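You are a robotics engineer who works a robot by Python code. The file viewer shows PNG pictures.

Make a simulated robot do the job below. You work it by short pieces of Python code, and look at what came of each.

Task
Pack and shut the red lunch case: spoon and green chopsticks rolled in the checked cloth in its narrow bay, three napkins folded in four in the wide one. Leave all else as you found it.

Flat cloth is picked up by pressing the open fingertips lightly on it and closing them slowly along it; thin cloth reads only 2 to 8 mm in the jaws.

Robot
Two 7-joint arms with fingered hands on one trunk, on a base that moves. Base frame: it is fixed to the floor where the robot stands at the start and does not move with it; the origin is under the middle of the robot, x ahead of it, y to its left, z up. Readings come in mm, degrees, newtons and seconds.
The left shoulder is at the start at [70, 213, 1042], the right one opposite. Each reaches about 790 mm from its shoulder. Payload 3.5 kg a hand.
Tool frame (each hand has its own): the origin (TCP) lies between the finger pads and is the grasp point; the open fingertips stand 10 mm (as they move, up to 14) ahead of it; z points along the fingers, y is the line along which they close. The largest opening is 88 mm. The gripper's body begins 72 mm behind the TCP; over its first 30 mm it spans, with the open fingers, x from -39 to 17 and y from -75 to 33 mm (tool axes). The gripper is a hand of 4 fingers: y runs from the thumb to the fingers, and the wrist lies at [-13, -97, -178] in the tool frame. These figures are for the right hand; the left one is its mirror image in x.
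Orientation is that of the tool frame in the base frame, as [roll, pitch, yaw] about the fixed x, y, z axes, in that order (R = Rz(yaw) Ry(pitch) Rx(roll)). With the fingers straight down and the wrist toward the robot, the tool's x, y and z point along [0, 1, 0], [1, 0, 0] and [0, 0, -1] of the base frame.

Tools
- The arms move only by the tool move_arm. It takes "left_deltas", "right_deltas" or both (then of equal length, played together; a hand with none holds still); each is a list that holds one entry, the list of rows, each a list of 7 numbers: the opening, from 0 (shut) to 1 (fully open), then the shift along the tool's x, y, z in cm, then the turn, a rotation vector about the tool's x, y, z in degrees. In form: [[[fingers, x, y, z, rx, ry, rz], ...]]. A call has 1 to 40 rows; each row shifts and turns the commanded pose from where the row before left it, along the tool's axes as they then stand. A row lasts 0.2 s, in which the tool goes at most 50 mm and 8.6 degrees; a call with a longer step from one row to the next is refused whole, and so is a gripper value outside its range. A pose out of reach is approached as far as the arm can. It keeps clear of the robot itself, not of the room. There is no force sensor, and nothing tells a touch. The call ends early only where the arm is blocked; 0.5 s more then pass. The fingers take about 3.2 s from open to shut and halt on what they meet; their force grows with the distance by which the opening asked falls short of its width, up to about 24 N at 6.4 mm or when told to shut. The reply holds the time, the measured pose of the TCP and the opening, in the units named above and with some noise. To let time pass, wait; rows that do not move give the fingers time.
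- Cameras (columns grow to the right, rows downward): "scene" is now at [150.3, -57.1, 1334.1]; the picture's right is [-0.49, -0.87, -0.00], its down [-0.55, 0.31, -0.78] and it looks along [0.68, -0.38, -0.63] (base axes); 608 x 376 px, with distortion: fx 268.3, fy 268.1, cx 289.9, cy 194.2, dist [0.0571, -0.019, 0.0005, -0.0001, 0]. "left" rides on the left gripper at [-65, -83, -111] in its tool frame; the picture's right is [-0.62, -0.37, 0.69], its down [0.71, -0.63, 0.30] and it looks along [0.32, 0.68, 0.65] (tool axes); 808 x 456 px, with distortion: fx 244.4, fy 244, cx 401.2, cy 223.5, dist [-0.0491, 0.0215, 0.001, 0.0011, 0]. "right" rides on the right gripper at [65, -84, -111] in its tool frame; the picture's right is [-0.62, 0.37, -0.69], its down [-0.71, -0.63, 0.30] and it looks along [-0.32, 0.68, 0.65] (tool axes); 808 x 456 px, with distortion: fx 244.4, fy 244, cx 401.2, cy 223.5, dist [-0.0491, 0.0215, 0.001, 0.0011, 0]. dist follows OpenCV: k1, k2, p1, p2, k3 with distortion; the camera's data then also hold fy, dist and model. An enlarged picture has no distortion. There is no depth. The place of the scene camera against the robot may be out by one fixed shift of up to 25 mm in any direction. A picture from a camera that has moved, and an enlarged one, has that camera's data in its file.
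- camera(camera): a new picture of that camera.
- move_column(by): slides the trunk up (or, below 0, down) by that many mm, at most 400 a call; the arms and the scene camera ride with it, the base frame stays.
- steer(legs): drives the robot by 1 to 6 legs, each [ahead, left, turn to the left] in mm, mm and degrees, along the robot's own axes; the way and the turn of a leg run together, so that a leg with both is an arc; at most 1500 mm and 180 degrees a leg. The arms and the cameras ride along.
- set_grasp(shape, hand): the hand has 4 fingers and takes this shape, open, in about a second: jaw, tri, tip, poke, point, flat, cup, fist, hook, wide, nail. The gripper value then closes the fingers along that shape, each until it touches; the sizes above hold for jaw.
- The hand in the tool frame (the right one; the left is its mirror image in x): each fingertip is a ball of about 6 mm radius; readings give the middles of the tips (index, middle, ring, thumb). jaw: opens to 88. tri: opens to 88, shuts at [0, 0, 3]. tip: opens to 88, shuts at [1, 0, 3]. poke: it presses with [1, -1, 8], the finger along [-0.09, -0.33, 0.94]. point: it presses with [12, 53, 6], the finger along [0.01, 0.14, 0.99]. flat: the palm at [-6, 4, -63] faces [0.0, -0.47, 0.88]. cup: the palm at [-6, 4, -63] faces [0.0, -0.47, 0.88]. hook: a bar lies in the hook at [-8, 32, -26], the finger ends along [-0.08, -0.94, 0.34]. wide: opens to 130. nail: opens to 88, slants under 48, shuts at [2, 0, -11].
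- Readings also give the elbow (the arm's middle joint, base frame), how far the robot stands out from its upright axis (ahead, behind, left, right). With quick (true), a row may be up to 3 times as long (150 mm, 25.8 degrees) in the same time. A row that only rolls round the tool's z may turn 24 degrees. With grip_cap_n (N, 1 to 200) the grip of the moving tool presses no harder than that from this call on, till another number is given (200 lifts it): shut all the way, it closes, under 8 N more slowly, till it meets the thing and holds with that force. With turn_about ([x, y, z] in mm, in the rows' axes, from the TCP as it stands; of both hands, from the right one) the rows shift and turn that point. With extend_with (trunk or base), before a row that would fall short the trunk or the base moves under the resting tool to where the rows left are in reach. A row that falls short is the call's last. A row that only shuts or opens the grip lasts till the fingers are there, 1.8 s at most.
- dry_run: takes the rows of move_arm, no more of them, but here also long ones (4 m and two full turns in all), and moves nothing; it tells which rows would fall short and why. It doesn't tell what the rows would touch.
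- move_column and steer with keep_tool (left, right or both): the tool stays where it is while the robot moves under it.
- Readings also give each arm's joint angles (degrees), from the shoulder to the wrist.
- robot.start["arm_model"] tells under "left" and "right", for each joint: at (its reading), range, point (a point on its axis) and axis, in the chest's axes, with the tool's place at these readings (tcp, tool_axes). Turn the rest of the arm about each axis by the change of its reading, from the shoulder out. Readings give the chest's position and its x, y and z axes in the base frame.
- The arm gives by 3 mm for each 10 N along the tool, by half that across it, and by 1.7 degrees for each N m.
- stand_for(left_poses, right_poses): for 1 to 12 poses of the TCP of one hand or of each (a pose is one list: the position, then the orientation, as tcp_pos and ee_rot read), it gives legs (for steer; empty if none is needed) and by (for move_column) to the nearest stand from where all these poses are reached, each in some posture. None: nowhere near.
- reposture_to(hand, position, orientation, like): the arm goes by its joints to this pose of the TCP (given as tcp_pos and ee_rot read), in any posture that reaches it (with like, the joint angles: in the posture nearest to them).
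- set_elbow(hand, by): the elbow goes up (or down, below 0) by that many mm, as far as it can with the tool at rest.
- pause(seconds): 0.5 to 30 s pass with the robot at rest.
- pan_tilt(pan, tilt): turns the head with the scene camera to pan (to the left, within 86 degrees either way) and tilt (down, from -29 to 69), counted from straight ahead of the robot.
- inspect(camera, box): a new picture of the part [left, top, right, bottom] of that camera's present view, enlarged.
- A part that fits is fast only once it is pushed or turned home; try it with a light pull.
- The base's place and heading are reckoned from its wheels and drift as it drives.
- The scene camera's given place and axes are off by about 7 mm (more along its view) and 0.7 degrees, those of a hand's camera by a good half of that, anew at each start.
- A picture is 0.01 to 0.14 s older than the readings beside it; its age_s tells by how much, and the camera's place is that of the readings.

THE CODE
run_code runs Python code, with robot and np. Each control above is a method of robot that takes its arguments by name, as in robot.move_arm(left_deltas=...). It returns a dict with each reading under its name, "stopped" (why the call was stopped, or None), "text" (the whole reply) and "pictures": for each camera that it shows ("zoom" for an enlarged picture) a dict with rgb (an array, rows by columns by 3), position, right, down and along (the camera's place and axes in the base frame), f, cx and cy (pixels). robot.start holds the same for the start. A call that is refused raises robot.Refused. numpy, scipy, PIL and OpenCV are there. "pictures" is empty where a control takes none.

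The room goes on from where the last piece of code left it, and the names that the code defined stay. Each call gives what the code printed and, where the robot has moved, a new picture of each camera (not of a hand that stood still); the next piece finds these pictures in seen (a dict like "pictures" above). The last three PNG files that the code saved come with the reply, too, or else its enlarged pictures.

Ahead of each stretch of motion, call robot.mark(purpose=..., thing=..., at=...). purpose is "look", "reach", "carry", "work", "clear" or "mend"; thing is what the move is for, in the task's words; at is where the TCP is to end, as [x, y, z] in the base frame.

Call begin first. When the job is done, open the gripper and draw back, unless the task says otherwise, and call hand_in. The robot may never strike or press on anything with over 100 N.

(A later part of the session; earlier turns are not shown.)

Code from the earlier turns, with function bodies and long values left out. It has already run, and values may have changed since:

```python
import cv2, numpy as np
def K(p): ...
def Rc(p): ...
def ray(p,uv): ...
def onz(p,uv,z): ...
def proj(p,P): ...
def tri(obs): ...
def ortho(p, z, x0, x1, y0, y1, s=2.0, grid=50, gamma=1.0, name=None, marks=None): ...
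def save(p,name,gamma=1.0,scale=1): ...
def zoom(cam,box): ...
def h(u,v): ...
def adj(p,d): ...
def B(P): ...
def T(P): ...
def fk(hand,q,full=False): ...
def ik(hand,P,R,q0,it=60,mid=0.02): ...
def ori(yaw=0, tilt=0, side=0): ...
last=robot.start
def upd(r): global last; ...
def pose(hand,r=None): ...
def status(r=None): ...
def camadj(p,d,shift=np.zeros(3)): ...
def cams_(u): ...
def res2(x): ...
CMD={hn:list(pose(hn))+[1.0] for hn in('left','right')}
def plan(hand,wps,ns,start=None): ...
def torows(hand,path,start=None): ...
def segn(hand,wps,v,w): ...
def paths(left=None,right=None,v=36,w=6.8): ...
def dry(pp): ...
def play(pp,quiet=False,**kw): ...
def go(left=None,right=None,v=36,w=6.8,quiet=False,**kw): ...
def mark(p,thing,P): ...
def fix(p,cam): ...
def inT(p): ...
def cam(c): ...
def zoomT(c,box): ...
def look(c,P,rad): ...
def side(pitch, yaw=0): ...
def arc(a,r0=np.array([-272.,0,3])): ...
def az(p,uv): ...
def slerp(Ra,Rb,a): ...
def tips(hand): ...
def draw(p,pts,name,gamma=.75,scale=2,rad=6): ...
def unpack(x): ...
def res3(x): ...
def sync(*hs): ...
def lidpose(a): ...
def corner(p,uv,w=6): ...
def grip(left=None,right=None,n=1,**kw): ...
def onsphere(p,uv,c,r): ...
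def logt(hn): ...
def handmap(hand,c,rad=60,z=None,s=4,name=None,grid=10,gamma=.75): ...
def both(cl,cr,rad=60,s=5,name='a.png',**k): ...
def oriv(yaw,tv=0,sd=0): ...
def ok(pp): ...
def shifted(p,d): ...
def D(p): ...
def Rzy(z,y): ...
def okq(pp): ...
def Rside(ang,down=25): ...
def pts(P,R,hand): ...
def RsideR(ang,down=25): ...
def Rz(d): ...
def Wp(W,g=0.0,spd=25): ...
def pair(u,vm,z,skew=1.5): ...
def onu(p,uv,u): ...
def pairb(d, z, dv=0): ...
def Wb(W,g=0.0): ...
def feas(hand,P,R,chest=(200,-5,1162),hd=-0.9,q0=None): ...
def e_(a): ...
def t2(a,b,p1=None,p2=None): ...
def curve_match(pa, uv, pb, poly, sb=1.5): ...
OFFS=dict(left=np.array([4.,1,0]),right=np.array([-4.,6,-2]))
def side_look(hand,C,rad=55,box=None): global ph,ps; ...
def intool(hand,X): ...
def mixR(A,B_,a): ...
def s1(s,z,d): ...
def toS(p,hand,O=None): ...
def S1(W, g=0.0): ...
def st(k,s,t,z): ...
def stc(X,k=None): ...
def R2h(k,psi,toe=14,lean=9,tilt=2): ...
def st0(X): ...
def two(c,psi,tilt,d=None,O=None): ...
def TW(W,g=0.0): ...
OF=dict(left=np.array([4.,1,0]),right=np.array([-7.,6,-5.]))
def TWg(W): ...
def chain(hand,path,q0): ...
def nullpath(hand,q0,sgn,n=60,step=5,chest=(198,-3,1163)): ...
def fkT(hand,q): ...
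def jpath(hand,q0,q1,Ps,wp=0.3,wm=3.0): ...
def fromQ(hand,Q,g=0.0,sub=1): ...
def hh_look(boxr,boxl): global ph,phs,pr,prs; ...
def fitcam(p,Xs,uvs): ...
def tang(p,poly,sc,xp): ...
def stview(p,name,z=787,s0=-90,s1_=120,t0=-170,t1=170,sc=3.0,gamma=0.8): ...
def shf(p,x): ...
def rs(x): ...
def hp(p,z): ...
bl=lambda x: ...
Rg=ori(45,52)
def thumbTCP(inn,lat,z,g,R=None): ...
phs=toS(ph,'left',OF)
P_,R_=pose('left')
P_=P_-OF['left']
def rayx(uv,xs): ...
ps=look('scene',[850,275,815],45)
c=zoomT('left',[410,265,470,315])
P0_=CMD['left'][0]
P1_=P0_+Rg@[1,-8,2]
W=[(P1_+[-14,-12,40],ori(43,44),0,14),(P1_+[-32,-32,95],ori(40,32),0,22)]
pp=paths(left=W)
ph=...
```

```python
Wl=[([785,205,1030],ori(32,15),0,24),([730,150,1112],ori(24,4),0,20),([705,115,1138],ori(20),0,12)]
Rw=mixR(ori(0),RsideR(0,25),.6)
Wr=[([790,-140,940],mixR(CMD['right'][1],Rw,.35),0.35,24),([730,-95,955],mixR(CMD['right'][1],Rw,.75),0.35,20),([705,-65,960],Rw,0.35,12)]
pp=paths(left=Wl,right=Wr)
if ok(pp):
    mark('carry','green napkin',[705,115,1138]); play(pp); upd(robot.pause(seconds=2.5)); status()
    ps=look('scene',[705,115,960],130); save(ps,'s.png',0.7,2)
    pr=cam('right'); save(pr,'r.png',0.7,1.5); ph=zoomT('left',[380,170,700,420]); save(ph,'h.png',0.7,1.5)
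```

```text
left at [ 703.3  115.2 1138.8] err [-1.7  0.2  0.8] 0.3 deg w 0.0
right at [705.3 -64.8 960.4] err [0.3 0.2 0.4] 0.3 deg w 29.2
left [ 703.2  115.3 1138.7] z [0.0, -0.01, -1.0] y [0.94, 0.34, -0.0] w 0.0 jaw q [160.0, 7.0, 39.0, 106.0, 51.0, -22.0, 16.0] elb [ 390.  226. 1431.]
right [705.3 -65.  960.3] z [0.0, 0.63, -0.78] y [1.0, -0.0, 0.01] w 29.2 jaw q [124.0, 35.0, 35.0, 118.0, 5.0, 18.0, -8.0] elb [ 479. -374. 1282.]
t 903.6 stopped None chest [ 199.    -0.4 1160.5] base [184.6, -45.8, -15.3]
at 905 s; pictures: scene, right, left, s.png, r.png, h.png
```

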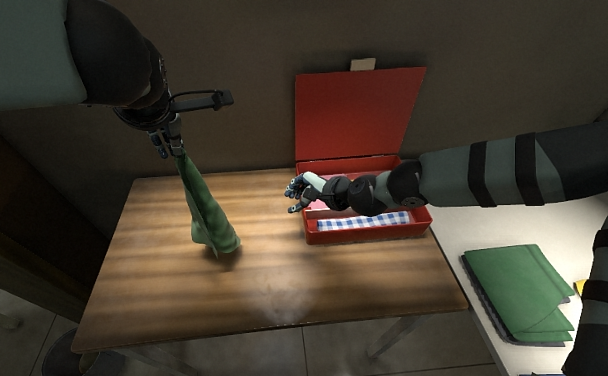

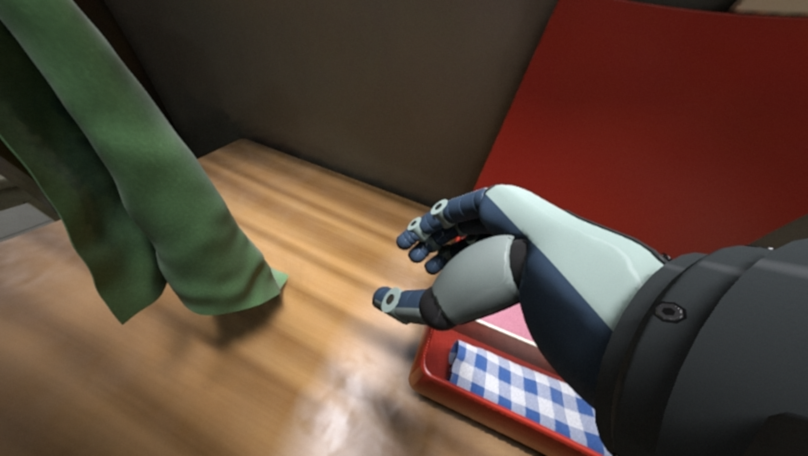

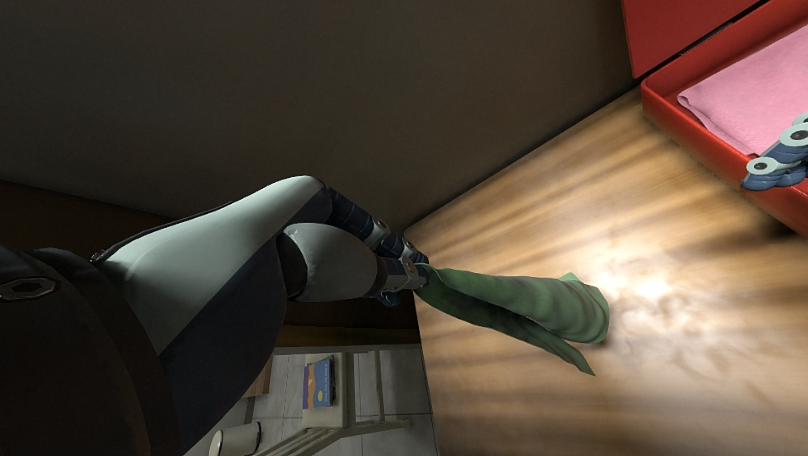

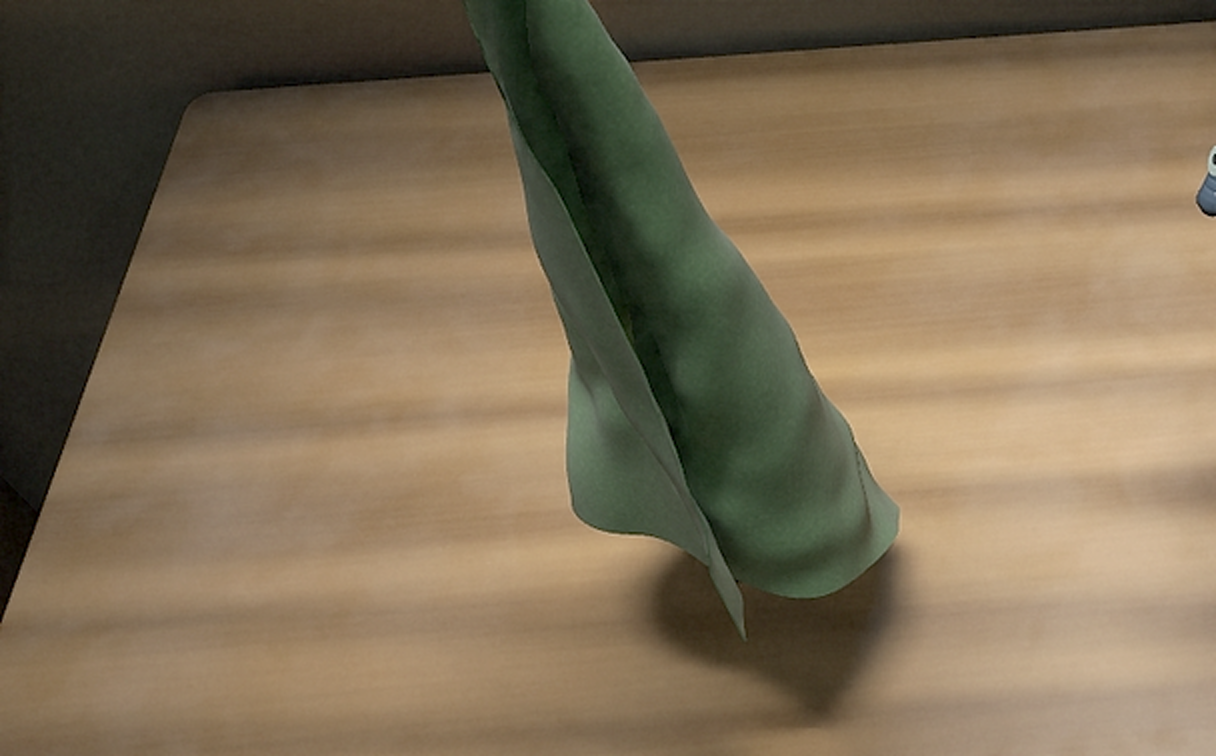

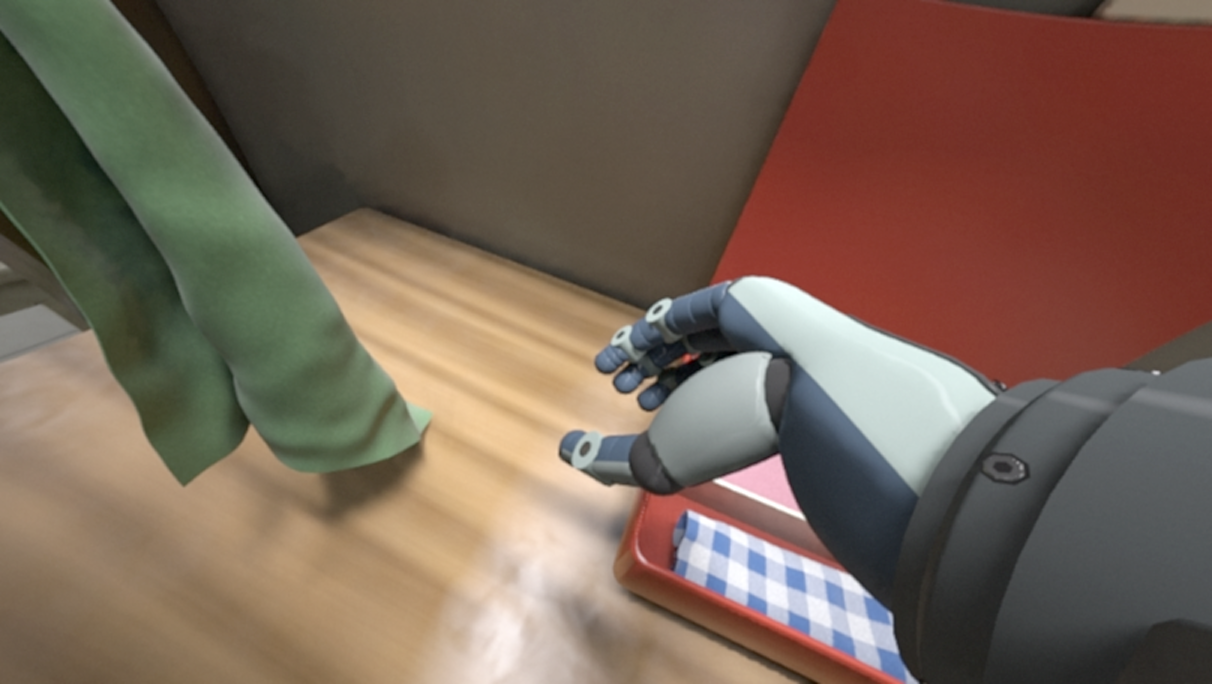

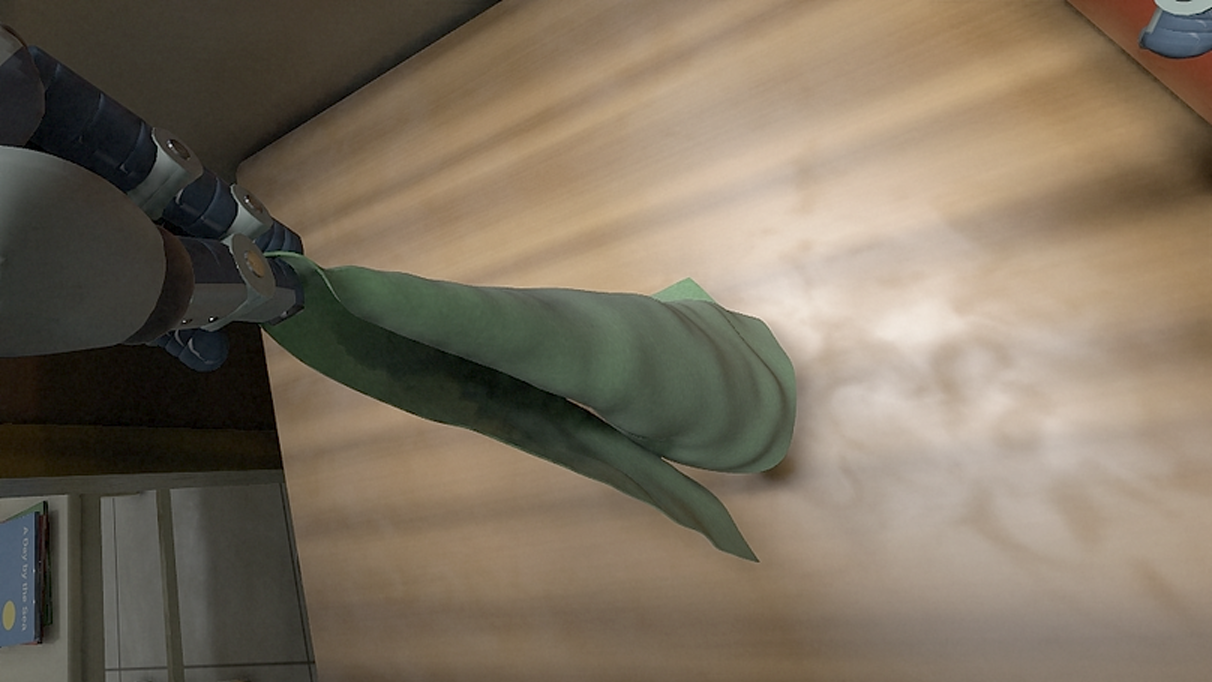

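```python
phs=toS(ph,'left',OF); prs=toS(pr,'right',OF); Pp=pose('left')[0]-OF['left']
X=t2((746,640),(185,485),ps,prs); print('near corner',X,np.linalg.norm(X[0]-Pp),t2((746,640),(759,562),ps,phs))
X=tri([(phs,np.array([690,278])/1.5),(prs,np.array([431,411])/1.5)]); print('far tip',X,np.linalg.norm(X[0]-Pp))
c=zoomT('left',[405,240,540,340]); save(c,'h.png',0.55,1.5)
c2=zoomT('right',[60,170,320,340]); save(c2,'r.png',0.55,1.5)
c3=look('scene',[700,115,1090],45); save(c3,'s.png',0.55,2)
```

```text
near corner (array([623.2,  97.4, 895.5]), [0.3, 0.3]) 255.41546409966568 (array([620.3,  95.3, 901.4]), [0.8, 0.8])
far tip (array([746.9,  79.8, 796.6]), [0.1, 0.1]) 347.1345985956961
at 905 s; pictures: h.png, r.png, s.png
```

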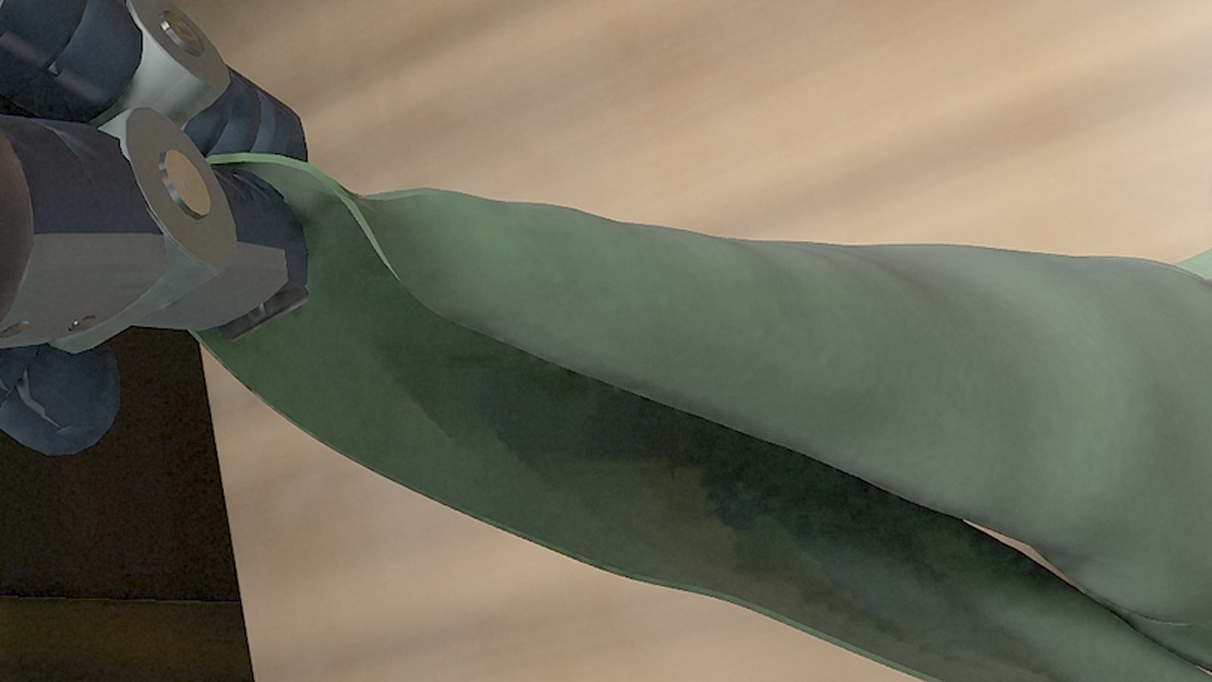

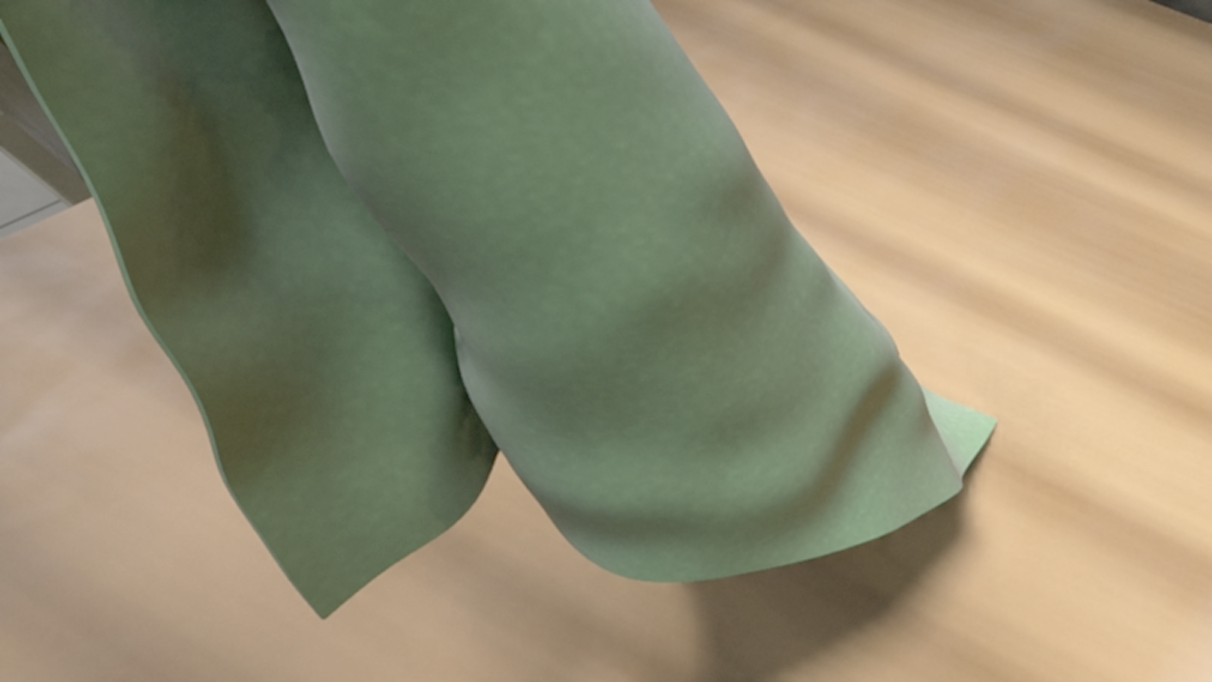

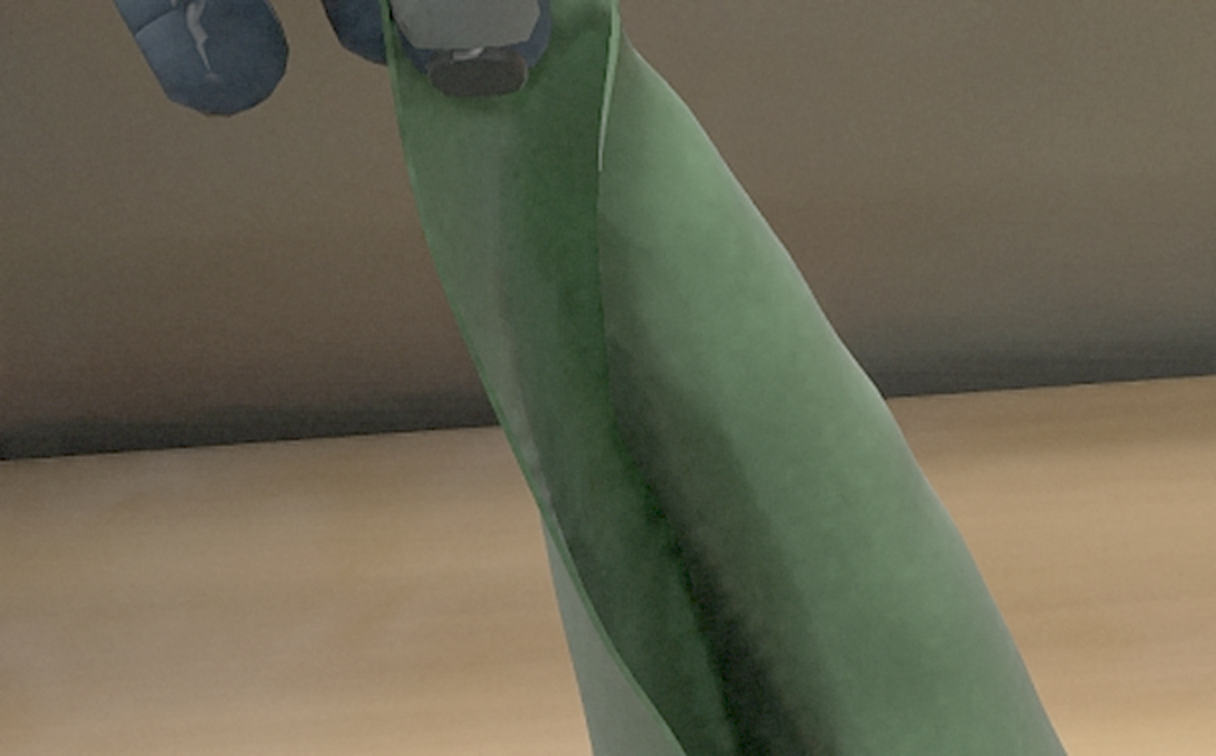

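```python
Xc=t2((746,640),(185,485),ps,prs)[0]; c2s=toS(c2,'right',OF)
fl=[]
for uv in [(728,603),(710,565),(690,550),(650,535)]:
    X,e=curve_match(ps,h(*uv),c2s,[(324,619),(380,573),(450,528),(480,495),(498,450)]); print('bottom',X,e); fl.append(X)
for uv in [(742,595),(712,530),(685,480),(660,410)]:
    X,e=curve_match(ps,h(*uv),c2s,[(324,619),(270,545),(222,470),(200,400),(140,310),(95,200),(0,25)]); print('edge',X,e)
for uv in [(380,573),(450,528)]:
    print('bottom(l+r)',curve_match(c2s,np.array(uv)/1.5,phs,[(759,562),(735,520),(715,495),(662,458)]))
for yaw in (50,58,65):
  for PP in ([715,100,1138],[725,80,1136],[700,80,1138]):
    Pn=np.array(PP)-OF['left']; c_=Pn+Rz(yaw-20)@(Xc-Pp)
    print(yaw,PP,okq(paths(left=[(PP,ori(yaw),0)])),c_.round(0))
```

```text
bottom [644.2 107.5 882.3] 0.5
bottom [658.3 114.2 883.6] 0.2
bottom [663.9 121.  885.1] 34.6
bottom [673.6 136.2 880.8] 83.1
edge [626.7  94.2 919. ] 1.2
edge [636.   98.6 944.2] 1.0
edge [642.3 102.7 963.6] 0.8
edge [651.2 104.9 988.5] 1.9
bottom(l+r) (array([631.3,  96.2, 896.4]), np.float64(0.1))
bottom(l+r) (array([642.4,  99.9, 890.3]), np.float64(0.3))
50 [715, 100, 1138] True [654.  46. 895.]
50 [725, 80, 1136] True [664.  26. 893.]
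50 [700, 80, 1138] True [639.  26. 895.]
58 [715, 100, 1138] True [661.  39. 895.]
58 [725, 80, 1136] True [671.  19. 893.]
58 [700, 80, 1138] True [646.  19. 895.]
65 [715, 100, 1138] True [669.  33. 895.]
65 [725, 80, 1136] False [679.  13. 893.]
65 [700, 80, 1138] False [654.  13. 895.]
at 905 s; pictures: scene
```

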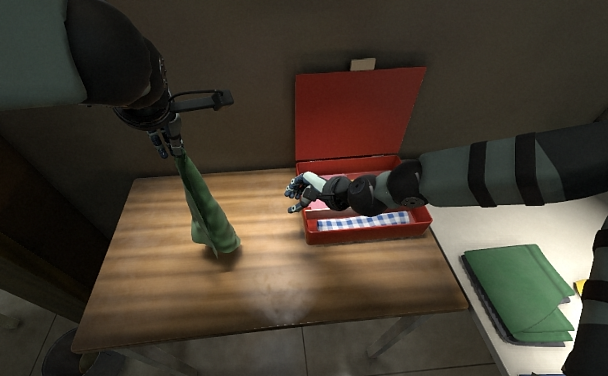

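```python
PP=np.array([725,92,1137.]); yaw=60
c_=PP-OF['left']+Rz(yaw-20)@(Xc-Pp); Rr=RsideR(-30,22)
Pr=c_+OFFS['right']-Rr@[-10.5,0,42]
pp=paths(left=[(PP,ori(yaw),0,None,13)],right=[(Pr,Rr,0.32,None,13)]); print(c_,Pr)
if ok(pp):
    mark('reach','green napkin second corner',c_); play(pp); upd(robot.pause(seconds=3)); side_look('right',c_,60); status()
```

```text
[673.6  29.2 893.8] [652.1   4.9 917.2]
left at [ 723.7   92.  1138. ] err [-1.3  0.   1. ] 0.2 deg w 0.0
right at [651.9   5.2 917.5] err [-0.2  0.3  0.3] 0.2 deg w 28.1
left [ 723.7   92.2 1138. ] z [-0.0, -0.0, -1.0] y [0.5, 0.87, -0.0] w 0.0 jaw q [147.0, -15.0, 36.0, 76.0, 76.0, -44.0, 31.0] elb [ 441.  114. 1385.]
right [651.8   5.5 917.4] z [0.46, 0.81, -0.37] y [0.87, -0.5, -0.0] w 28.1 jaw q [68.0, 25.0, 50.0, 123.0, -84.0, 60.0, -74.0] elb [ 510. -321. 1044.]
t 911.7 stopped None chest [ 199.    -0.7 1163.3] base [184.6, -45.8, -15.3]
at 914 s; pictures: scene, right, left, s.png, h.png
```

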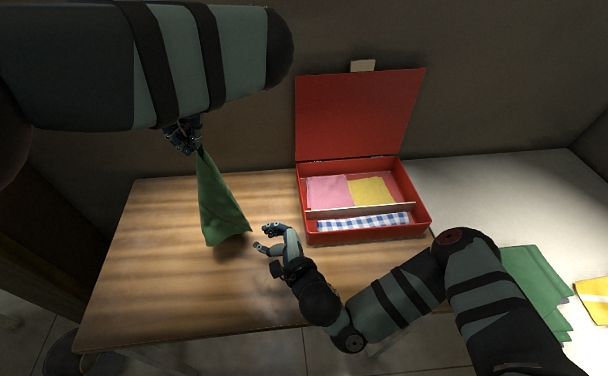

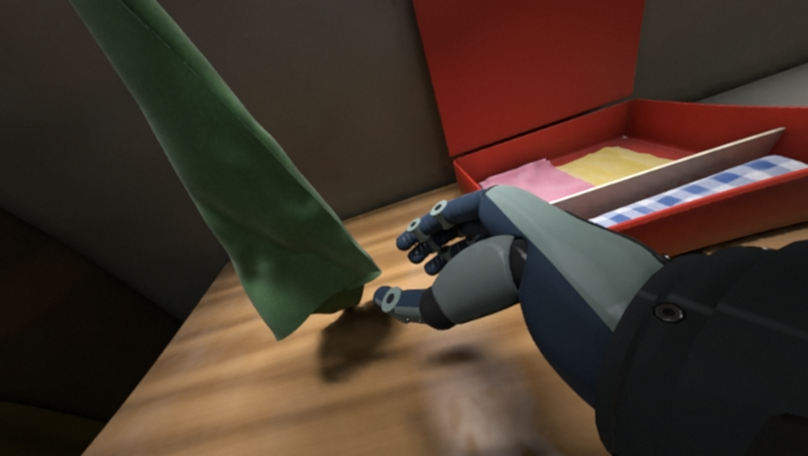

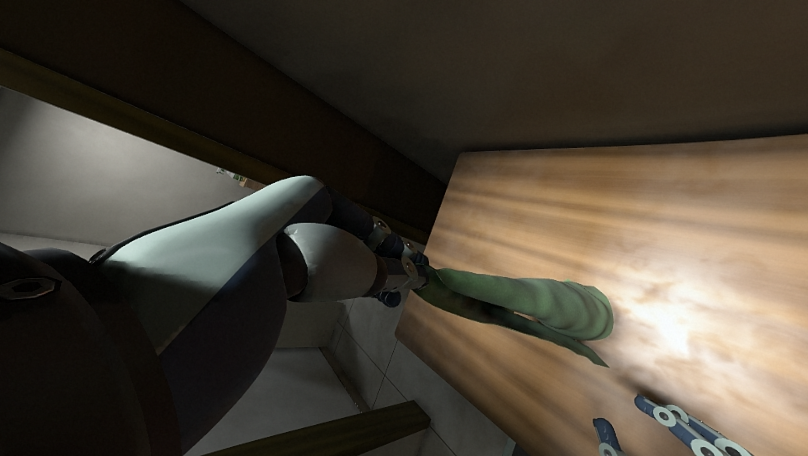

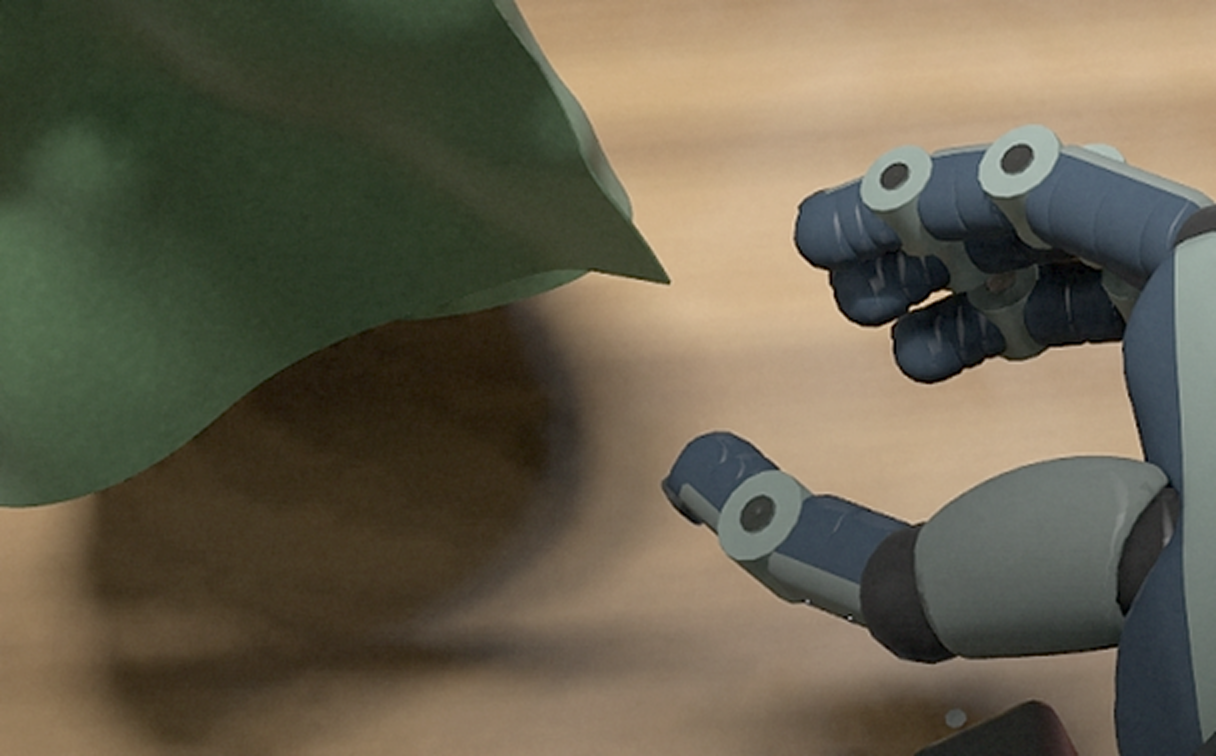

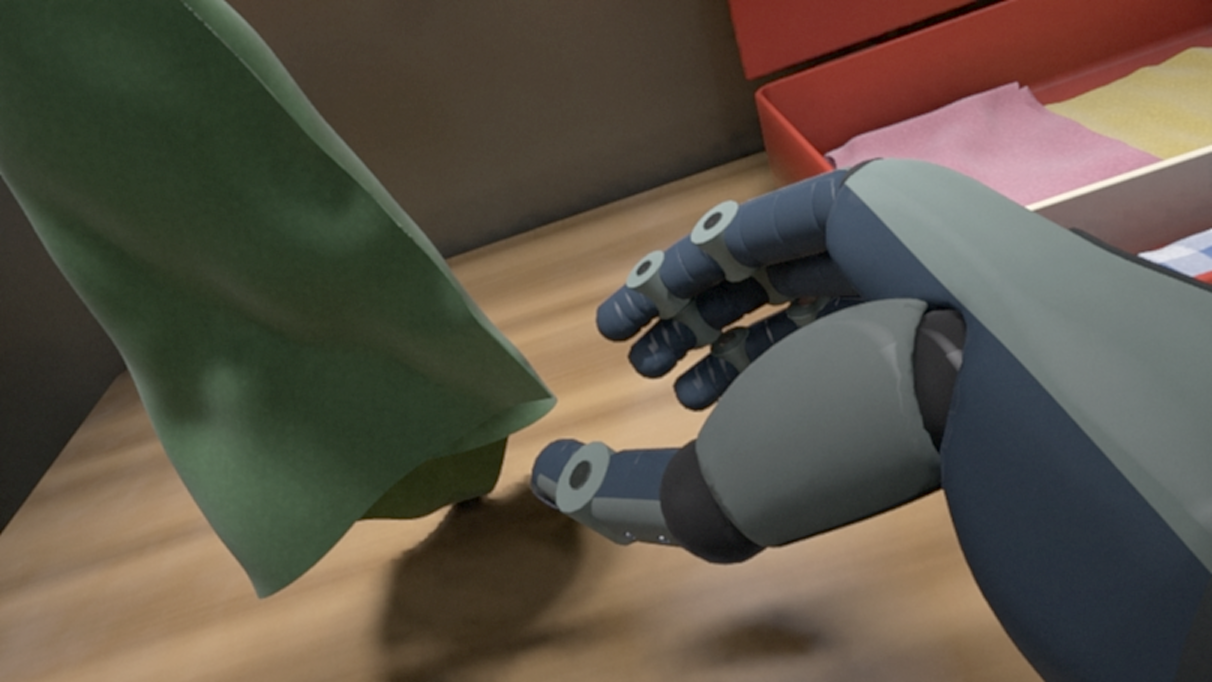

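```python
ps=look('scene',c_,45); save(ps,'s.png',0.7,2)
ph=zoomT('right',[320,215,455,325]); save(ph,'h.png',0.55,1.5)
pl=zoomT('left',[550,330,690,450]); save(pl,'l.png',0.7,1.5)
```

```text
at 919 s; pictures: s.png, h.png, l.png
```

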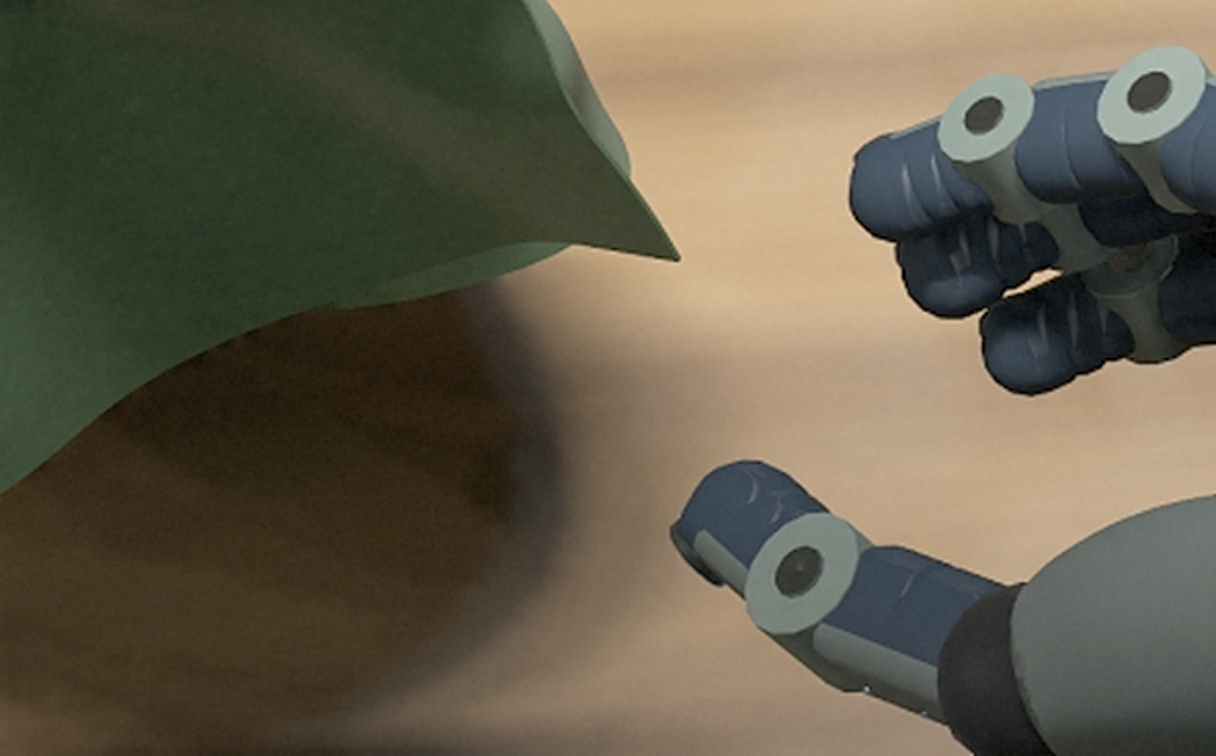

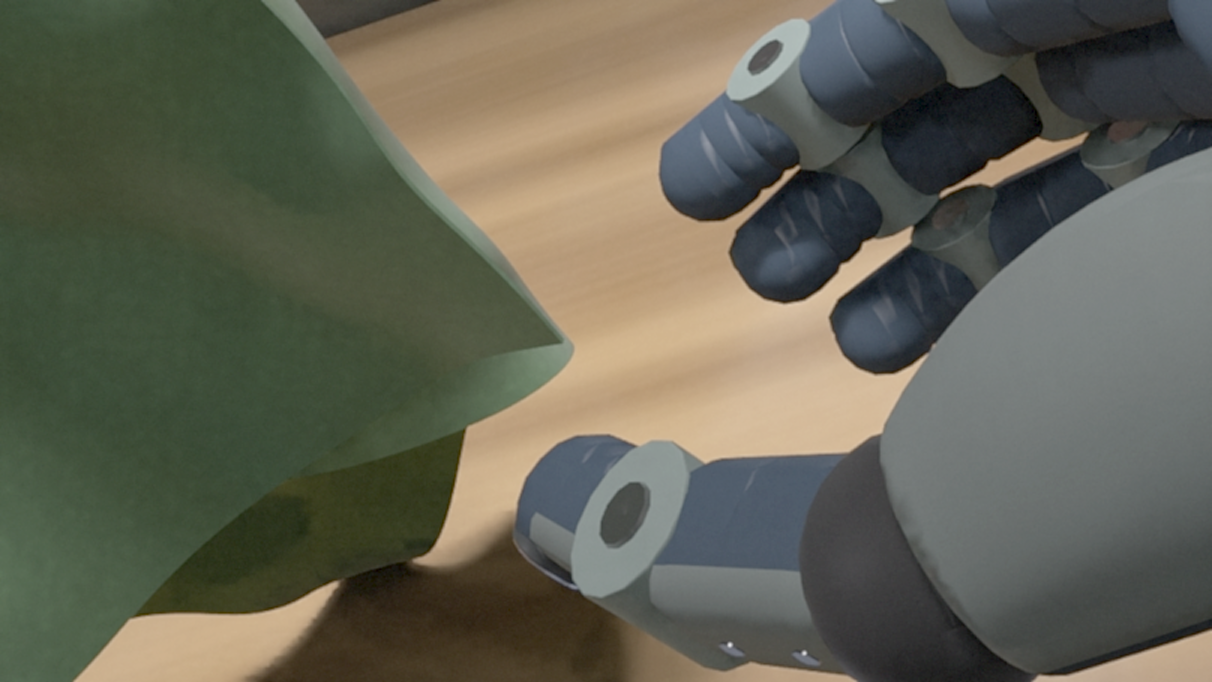

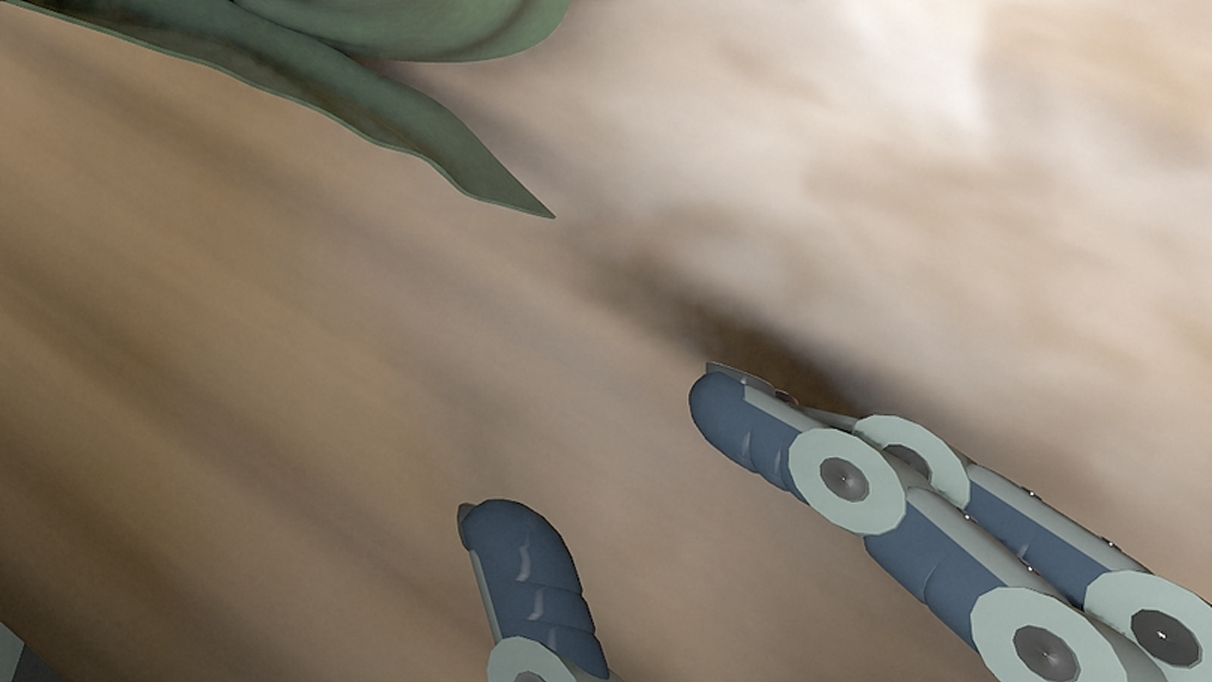

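```python
phs=toS(ph,'right'); pls=toS(pl,'left',OF)
X1,e=t2((680,260),(563,343),ps,phs); print(X1,e,intool('right',X1))
X2,e=t2((680,260),(555,217),ps,pls); print(X2,e,intool('right',X2))
for s_,l_,n in [((897,192),(725,410),'index'),((738,515),(508,545),'thumb')]:
    X,e=t2(s_,l_,ps,pls); print(n,X,e,intool('right',X))
for s_,l_,n in [((897,192),(708,170),'index'),((738,515),(580,500),'thumb')]:
    X,e=t2(s_,l_,ps,phs); print(n,X,e,intool('right',X))
print(last['right_fingertips'])
for uv in [(630,180),(570,100),(525,5)]:
    X,e=curve_match(ps,h(*uv),pls,[(555,217),(470,195),(425,158),(380,143),(300,100),(200,62),(0,0)]); print('edge',X,e,intool('right',X))
for uv in [(575,243),(490,252),(400,280)]:
    X,e=curve_match(ps,h(*uv),pls,[(555,217),(490,150),(440,102),(380,72),(320,45)]); print('bottom',X,e,intool('right',X))
```

```text
[687.6  21.  893.6] [0.0, 0.0] [-11.2  16.8  41.6]
[684.5  19.  898.5] [1.5, 1.5] [-7.8 15.2 36.7]
index [673.7  -6.7 925.8] [0.7, 0.7] [ 7.3 18.5  0.9]
thumb [637.5  11.6 922.3] [1.0, 1.0] [  3.2 -22.    0.2]
index [676.7  -6.4 921.2] [0.7, 0.7] [ 3.7 21.   4.2]
thumb [641.8  13.1 914.9] [0.1, 0.1] [ -2.4 -19.    6.2]
[[4.9, 20.1, 2.6], [-8.9, 19.9, 2.8], [-23.8, 21.1, 0.1], [0.5, -21.4, 3.2]]
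edge [684.8  24.2 915.6] 0.8 [ 9.8 12.8 34.7]
edge [687.2  29.3 929.2] 0.5 [24.5 12.3 34.9]
edge [690.   32.3 944.2] 1.0 [39.9 13.2 33. ]
bottom [691.8  33.1 892.5] 0.2 [-7.5 14.4 53.7]
bottom [693.8  43.4 889.1] 0.9 [-7.  11.  64.2]
bottom [693.3  54.4 885.6] 0.5 [-6.8  5.1 74.1]
at 919 s; pictures: none, as the robot has not moved
```

```python
Pr2=Pr+Rr@[0.5,14,45]
pp=paths(right=[(Pr+Rr@[0.3,11,22],Rr,0.28,10),(Pr2,Rr,0.22,8)])
if ok(pp):
    mark('reach','green napkin second corner',Pr2); play(pp)
    ps=look('scene',X1,45); save(ps,'s.png',0.7,2)
    ph=zoomT('right',[330,215,465,325]); save(ph,'h.png',0.55,1.5)
    pl=zoomT('left',[550,310,690,430]); save(pl,'l.png',0.7,1.5)
```

```text
right at [684.4  34.5 900.7] err [-0.8  0.3 -0.1] 0.2 deg w 19.9
at 927 s; pictures: scene, right, s.png, h.png, l.png
```

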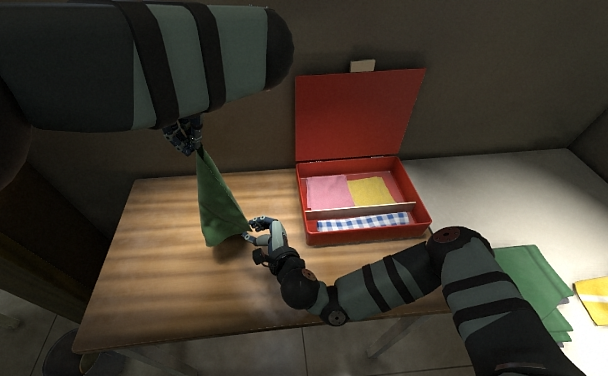

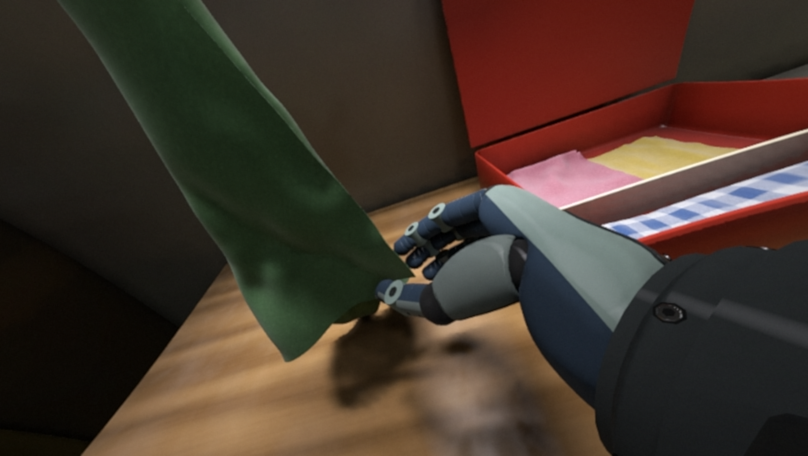

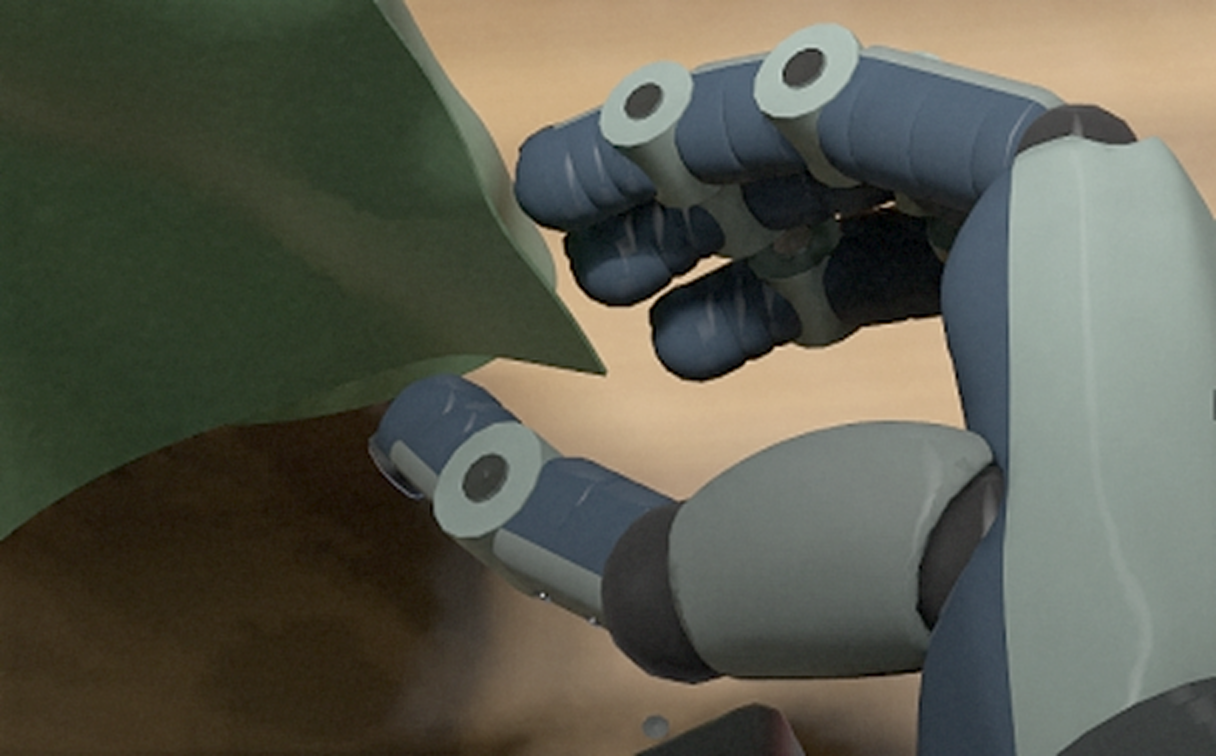

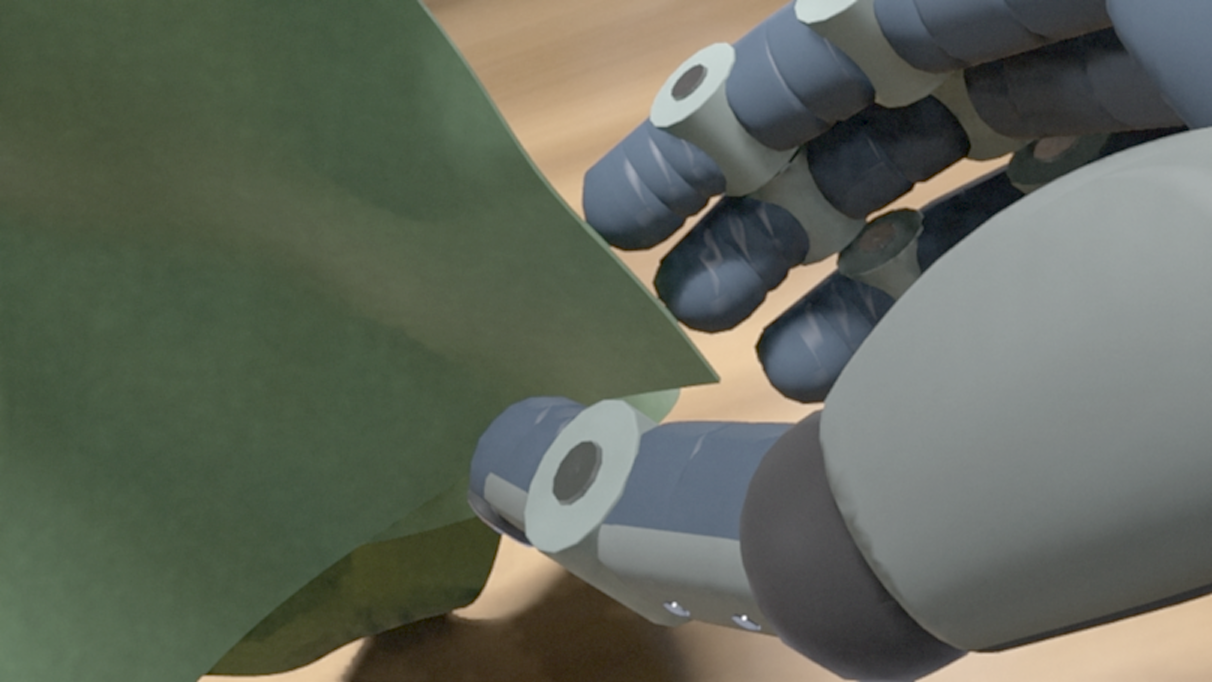

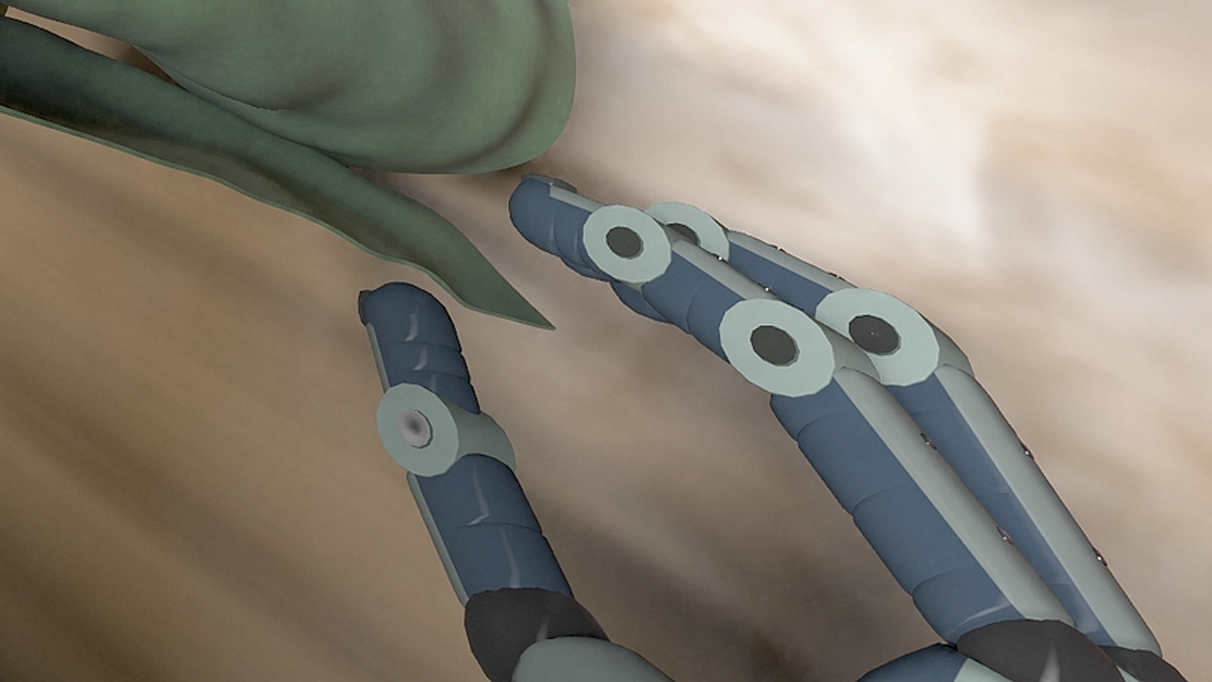

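```python
go(right=[(Pr2,Rr,0.0,None,6),(Pr2,Rr,0.0,None,2)],grip_cap_n=12); status()
ph=zoomT('right',[330,215,465,325]); save(ph,'h.png',0.55,1.5)
CH=np.array([199,-0.7,1163.3])
print(np.linalg.norm(pose('left')[0]-OF['left']-pose('right')[0]+OFFS['right']))
for s,z in [(0,1075),(-40,1075),(-65,1062),(-50,1034),(10,1013),(110,900),(60,880),(-18,803)]:
    print(s,z,[feas('left',st('left',s,120,z),ori(y),CH)[1::2] for y in (45,60)],[feas('right',st('right',s,-120,z),ori(y,t),CH)[1::2] for y,t in ((8,0),(-20,0),(-28,12),(0,12))])
```

```text
right at [685.2  34.8 901. ] err [0.1 0.6 0.2] 0.2 deg w 0.0
left [ 723.7   92.3 1137.9] z [-0.0, -0.0, -1.0] y [0.5, 0.87, -0.0] w 0.0 jaw q [147.0, -15.0, 36.0, 76.0, 76.0, -44.0, 32.0] elb [ 440.  114. 1386.]
right [685.2  34.8 901. ] z [0.46, 0.81, -0.37] y [0.87, -0.5, -0.0] w 0.0 jaw q [68.0, 23.0, 57.0, 113.0, -62.0, 60.0, -55.0] elb [ 513. -314. 1044.]
t 933.2 stopped None chest [ 199.1   -0.6 1163.8] base [184.6, -45.8, -15.3]
244.9749017082926
0 1075 [(0, 20), (0, 11)] [(0, 23), (0, 15), (0, 5), (0, 17)]
-40 1075 [(0, 26), (0, 18)] [(0, 21), (0, 11), (0, 0), (0, 15)]
-65 1062 [(0, 26), (0, 22)] [(0, 21), (0, 7), (16, 0), (0, 11)]
-50 1034 [(0, 27), (0, 21)] [(0, 21), (0, 7), (16, 0), (0, 10)]
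10 1013 [(0, 21), (0, 12)] [(0, 24), (0, 13), (0, 1), (0, 17)]
110 900 [(5, 0), (1, 1)] [(0, 34), (0, 21), (0, 8), (0, 28)]
60 880 [(0, 13), (0, 1)] [(0, 31), (0, 14), (0, 1), (0, 18)]
-18 803 [(0, 26), (0, 18)] [(0, 18), (0, 2), (43, 0), (0, 3)]
at 934 s; pictures: scene, right, h.png
```

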